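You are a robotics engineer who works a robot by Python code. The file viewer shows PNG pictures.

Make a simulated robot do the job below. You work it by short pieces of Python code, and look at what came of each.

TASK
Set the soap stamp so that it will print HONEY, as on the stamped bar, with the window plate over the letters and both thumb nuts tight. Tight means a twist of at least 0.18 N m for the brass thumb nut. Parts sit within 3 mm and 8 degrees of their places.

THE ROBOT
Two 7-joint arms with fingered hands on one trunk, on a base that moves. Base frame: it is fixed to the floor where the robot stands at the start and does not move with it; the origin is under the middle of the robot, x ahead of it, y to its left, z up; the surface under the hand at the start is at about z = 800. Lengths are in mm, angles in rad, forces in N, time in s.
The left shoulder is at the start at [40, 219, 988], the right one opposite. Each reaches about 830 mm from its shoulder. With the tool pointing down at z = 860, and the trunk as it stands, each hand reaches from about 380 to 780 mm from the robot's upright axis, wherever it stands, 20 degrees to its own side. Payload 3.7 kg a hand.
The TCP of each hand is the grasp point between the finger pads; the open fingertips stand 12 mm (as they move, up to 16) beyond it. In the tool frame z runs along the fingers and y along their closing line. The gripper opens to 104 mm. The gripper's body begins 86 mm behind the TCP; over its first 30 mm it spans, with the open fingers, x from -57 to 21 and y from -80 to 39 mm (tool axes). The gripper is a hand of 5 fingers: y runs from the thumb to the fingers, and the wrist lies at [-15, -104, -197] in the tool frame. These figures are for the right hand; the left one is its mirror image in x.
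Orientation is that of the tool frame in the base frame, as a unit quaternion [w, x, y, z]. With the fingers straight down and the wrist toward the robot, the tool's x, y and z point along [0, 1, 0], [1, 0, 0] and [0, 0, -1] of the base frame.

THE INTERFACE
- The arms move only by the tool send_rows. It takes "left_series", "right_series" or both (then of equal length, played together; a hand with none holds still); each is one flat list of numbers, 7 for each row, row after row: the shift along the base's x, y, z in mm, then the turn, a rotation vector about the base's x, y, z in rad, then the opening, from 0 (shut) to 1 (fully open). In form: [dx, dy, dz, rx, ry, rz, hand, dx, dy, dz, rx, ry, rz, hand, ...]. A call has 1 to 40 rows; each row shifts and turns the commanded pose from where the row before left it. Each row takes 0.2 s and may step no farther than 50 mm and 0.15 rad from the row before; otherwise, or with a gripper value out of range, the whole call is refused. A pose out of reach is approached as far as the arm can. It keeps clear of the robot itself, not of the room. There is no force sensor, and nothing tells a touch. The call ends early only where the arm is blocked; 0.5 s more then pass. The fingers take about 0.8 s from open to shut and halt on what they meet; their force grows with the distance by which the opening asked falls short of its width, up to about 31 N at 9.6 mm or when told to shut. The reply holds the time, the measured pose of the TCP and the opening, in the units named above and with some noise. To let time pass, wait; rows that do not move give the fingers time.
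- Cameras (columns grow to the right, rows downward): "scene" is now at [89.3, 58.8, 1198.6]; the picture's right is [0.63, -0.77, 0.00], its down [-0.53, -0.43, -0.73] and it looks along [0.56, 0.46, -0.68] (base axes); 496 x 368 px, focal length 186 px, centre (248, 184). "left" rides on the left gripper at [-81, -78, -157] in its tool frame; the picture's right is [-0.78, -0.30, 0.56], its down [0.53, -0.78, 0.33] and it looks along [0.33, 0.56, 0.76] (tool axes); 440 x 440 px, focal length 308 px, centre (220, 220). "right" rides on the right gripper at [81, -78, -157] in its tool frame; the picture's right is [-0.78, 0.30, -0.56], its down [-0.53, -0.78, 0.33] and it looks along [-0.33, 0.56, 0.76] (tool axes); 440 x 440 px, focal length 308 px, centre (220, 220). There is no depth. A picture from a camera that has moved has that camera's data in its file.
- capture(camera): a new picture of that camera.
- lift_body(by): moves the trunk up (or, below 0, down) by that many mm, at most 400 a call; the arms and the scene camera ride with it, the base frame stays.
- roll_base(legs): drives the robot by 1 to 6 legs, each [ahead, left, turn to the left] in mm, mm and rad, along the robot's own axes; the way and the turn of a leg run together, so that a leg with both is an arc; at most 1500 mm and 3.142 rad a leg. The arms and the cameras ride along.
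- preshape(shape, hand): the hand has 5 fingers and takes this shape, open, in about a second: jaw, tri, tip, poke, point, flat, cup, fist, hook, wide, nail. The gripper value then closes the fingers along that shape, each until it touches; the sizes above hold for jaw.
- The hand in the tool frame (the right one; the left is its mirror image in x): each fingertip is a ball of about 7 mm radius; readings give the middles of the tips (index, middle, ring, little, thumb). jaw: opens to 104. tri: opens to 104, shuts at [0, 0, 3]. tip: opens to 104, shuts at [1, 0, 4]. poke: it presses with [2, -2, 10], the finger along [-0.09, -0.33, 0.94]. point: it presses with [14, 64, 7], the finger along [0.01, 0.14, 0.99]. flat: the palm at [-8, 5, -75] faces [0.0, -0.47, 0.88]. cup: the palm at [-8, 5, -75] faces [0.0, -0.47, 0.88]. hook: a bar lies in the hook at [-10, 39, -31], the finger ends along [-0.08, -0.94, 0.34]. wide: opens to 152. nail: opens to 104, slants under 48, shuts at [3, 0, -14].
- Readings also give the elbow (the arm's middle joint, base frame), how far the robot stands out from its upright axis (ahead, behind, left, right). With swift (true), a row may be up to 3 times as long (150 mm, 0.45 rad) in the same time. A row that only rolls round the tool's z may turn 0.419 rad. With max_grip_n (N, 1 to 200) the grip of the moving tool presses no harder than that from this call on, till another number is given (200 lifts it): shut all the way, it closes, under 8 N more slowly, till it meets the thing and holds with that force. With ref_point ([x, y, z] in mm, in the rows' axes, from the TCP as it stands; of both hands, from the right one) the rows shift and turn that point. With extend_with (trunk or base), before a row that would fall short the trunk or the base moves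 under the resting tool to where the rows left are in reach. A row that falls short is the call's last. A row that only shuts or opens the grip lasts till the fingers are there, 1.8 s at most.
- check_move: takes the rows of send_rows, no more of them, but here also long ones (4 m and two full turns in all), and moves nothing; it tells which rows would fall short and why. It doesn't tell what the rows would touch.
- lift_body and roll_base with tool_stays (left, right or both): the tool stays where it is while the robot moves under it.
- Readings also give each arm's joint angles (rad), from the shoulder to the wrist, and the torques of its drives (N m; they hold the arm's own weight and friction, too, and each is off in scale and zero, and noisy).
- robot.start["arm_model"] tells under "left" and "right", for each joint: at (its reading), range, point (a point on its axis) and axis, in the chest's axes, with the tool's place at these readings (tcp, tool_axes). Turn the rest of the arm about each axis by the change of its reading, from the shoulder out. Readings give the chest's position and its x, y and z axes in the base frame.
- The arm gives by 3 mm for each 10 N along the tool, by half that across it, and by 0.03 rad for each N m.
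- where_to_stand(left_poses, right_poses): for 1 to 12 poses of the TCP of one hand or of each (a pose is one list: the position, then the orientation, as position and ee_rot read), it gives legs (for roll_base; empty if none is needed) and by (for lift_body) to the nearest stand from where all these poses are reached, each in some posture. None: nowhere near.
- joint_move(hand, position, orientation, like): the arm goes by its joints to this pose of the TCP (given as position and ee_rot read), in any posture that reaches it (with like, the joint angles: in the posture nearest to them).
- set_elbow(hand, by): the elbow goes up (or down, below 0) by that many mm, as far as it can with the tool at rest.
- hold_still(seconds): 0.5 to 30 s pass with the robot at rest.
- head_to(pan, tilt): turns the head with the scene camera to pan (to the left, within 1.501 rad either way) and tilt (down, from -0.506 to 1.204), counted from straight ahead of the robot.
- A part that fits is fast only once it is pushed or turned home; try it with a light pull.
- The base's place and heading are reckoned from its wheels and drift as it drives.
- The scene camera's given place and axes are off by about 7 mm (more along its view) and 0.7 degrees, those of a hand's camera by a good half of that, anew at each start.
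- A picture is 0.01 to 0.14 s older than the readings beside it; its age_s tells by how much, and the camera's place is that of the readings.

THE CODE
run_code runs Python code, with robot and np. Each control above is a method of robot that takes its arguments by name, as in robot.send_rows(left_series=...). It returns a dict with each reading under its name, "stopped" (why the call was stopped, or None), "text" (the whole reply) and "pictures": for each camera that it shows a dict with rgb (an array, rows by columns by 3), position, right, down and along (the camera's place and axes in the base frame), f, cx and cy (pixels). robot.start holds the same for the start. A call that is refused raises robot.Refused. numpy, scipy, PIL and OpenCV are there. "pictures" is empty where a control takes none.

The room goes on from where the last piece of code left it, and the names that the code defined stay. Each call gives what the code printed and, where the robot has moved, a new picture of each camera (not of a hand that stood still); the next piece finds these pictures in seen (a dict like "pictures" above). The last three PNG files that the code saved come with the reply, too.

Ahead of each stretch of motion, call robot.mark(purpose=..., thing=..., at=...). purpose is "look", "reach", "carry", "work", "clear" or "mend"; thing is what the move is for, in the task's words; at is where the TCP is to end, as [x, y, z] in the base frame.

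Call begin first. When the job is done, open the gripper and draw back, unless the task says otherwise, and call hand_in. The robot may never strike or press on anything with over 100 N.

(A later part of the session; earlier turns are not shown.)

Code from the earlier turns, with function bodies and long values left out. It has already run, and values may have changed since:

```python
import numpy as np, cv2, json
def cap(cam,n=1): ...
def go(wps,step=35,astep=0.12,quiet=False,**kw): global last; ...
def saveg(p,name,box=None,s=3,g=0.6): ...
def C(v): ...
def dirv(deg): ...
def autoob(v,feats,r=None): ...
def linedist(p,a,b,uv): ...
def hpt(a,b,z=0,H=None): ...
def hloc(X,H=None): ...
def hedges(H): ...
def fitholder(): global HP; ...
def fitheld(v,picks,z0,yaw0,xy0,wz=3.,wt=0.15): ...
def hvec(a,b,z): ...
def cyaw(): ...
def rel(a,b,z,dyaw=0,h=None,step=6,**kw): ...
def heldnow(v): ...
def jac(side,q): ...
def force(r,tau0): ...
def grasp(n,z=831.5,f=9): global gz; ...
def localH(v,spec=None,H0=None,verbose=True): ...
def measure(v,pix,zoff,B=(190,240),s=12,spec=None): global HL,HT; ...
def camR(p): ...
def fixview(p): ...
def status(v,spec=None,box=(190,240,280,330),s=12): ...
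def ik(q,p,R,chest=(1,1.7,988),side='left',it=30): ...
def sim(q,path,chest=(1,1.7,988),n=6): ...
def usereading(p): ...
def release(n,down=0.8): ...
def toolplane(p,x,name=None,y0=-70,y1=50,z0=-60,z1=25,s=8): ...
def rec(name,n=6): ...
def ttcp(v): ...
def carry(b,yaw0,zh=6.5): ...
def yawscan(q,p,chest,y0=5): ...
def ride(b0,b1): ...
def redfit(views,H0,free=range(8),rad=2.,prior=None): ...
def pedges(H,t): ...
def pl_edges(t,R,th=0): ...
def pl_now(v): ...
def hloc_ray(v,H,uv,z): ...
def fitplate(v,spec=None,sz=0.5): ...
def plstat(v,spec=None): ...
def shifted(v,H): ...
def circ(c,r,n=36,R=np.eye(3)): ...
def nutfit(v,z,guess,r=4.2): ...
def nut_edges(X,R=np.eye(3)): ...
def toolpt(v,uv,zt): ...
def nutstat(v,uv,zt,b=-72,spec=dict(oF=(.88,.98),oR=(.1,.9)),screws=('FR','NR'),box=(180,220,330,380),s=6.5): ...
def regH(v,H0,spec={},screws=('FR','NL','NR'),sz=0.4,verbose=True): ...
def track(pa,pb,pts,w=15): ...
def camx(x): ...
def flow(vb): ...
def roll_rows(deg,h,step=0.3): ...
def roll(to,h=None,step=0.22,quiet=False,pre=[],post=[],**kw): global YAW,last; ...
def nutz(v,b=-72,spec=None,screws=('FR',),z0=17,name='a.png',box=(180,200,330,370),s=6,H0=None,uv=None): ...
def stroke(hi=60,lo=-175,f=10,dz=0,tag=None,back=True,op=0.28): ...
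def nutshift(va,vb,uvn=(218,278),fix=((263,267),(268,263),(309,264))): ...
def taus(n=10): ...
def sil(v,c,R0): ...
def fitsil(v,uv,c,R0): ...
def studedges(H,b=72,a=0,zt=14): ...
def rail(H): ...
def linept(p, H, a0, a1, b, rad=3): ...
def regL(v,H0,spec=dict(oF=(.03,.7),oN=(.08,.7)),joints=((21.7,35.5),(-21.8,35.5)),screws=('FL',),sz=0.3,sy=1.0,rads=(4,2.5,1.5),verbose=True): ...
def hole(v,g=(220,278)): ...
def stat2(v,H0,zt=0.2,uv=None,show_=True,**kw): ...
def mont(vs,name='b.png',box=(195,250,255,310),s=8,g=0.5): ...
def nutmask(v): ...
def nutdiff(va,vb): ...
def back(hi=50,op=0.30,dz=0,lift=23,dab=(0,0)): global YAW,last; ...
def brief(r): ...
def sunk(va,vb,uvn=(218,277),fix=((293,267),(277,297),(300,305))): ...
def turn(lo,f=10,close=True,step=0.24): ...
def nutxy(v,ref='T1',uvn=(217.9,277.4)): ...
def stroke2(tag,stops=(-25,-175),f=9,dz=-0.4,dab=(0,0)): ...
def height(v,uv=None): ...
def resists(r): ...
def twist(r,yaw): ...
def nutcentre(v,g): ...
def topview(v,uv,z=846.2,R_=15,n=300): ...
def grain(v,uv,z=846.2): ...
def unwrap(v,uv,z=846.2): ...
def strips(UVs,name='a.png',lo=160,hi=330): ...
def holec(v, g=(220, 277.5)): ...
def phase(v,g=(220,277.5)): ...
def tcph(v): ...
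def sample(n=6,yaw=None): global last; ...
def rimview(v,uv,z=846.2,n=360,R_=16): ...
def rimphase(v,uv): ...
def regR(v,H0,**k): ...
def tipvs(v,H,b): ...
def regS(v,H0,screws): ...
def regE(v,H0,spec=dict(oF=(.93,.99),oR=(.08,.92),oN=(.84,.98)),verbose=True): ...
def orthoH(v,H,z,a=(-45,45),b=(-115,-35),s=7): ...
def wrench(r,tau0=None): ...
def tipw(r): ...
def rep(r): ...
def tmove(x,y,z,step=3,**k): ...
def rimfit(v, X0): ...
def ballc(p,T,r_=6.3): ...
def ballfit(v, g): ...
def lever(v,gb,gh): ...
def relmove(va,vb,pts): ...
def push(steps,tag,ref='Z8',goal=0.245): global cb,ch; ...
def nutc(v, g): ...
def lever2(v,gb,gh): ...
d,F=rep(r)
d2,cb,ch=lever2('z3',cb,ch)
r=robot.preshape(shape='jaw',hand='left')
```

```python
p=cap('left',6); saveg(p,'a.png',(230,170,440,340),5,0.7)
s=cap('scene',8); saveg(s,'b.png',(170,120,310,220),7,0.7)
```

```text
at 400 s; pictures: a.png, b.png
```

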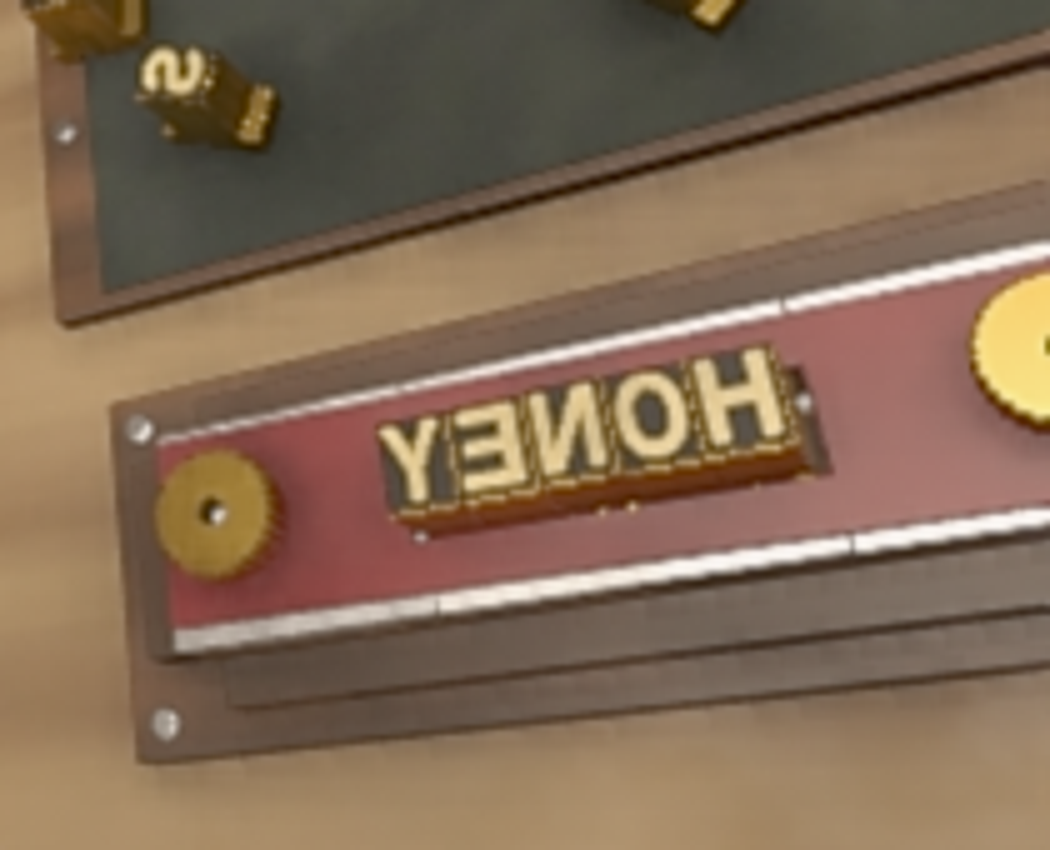

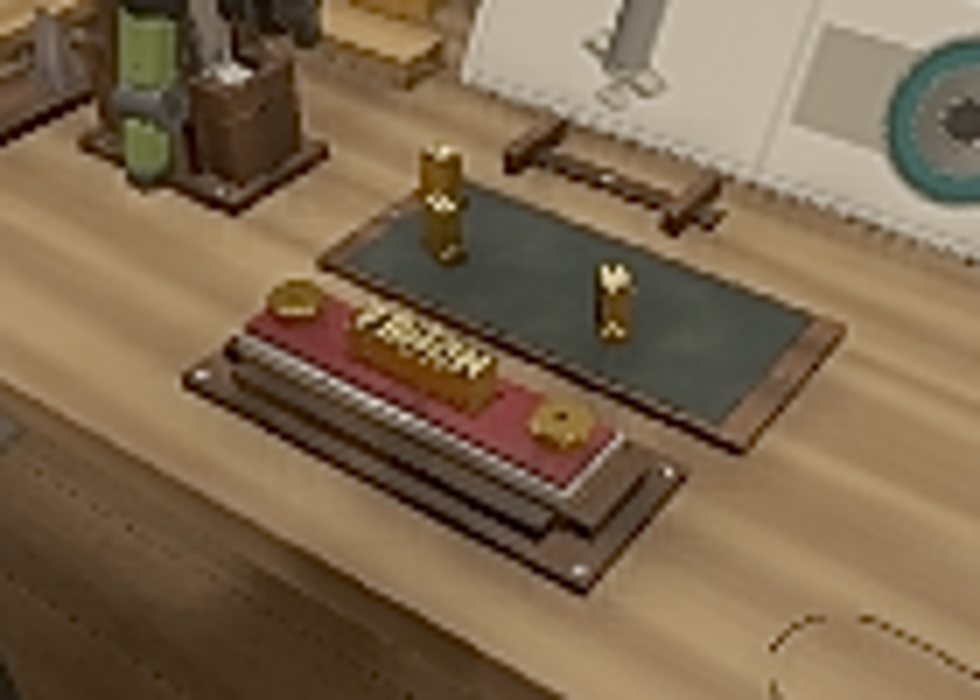

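Request:
hand_in()

```text
Handed in.
```

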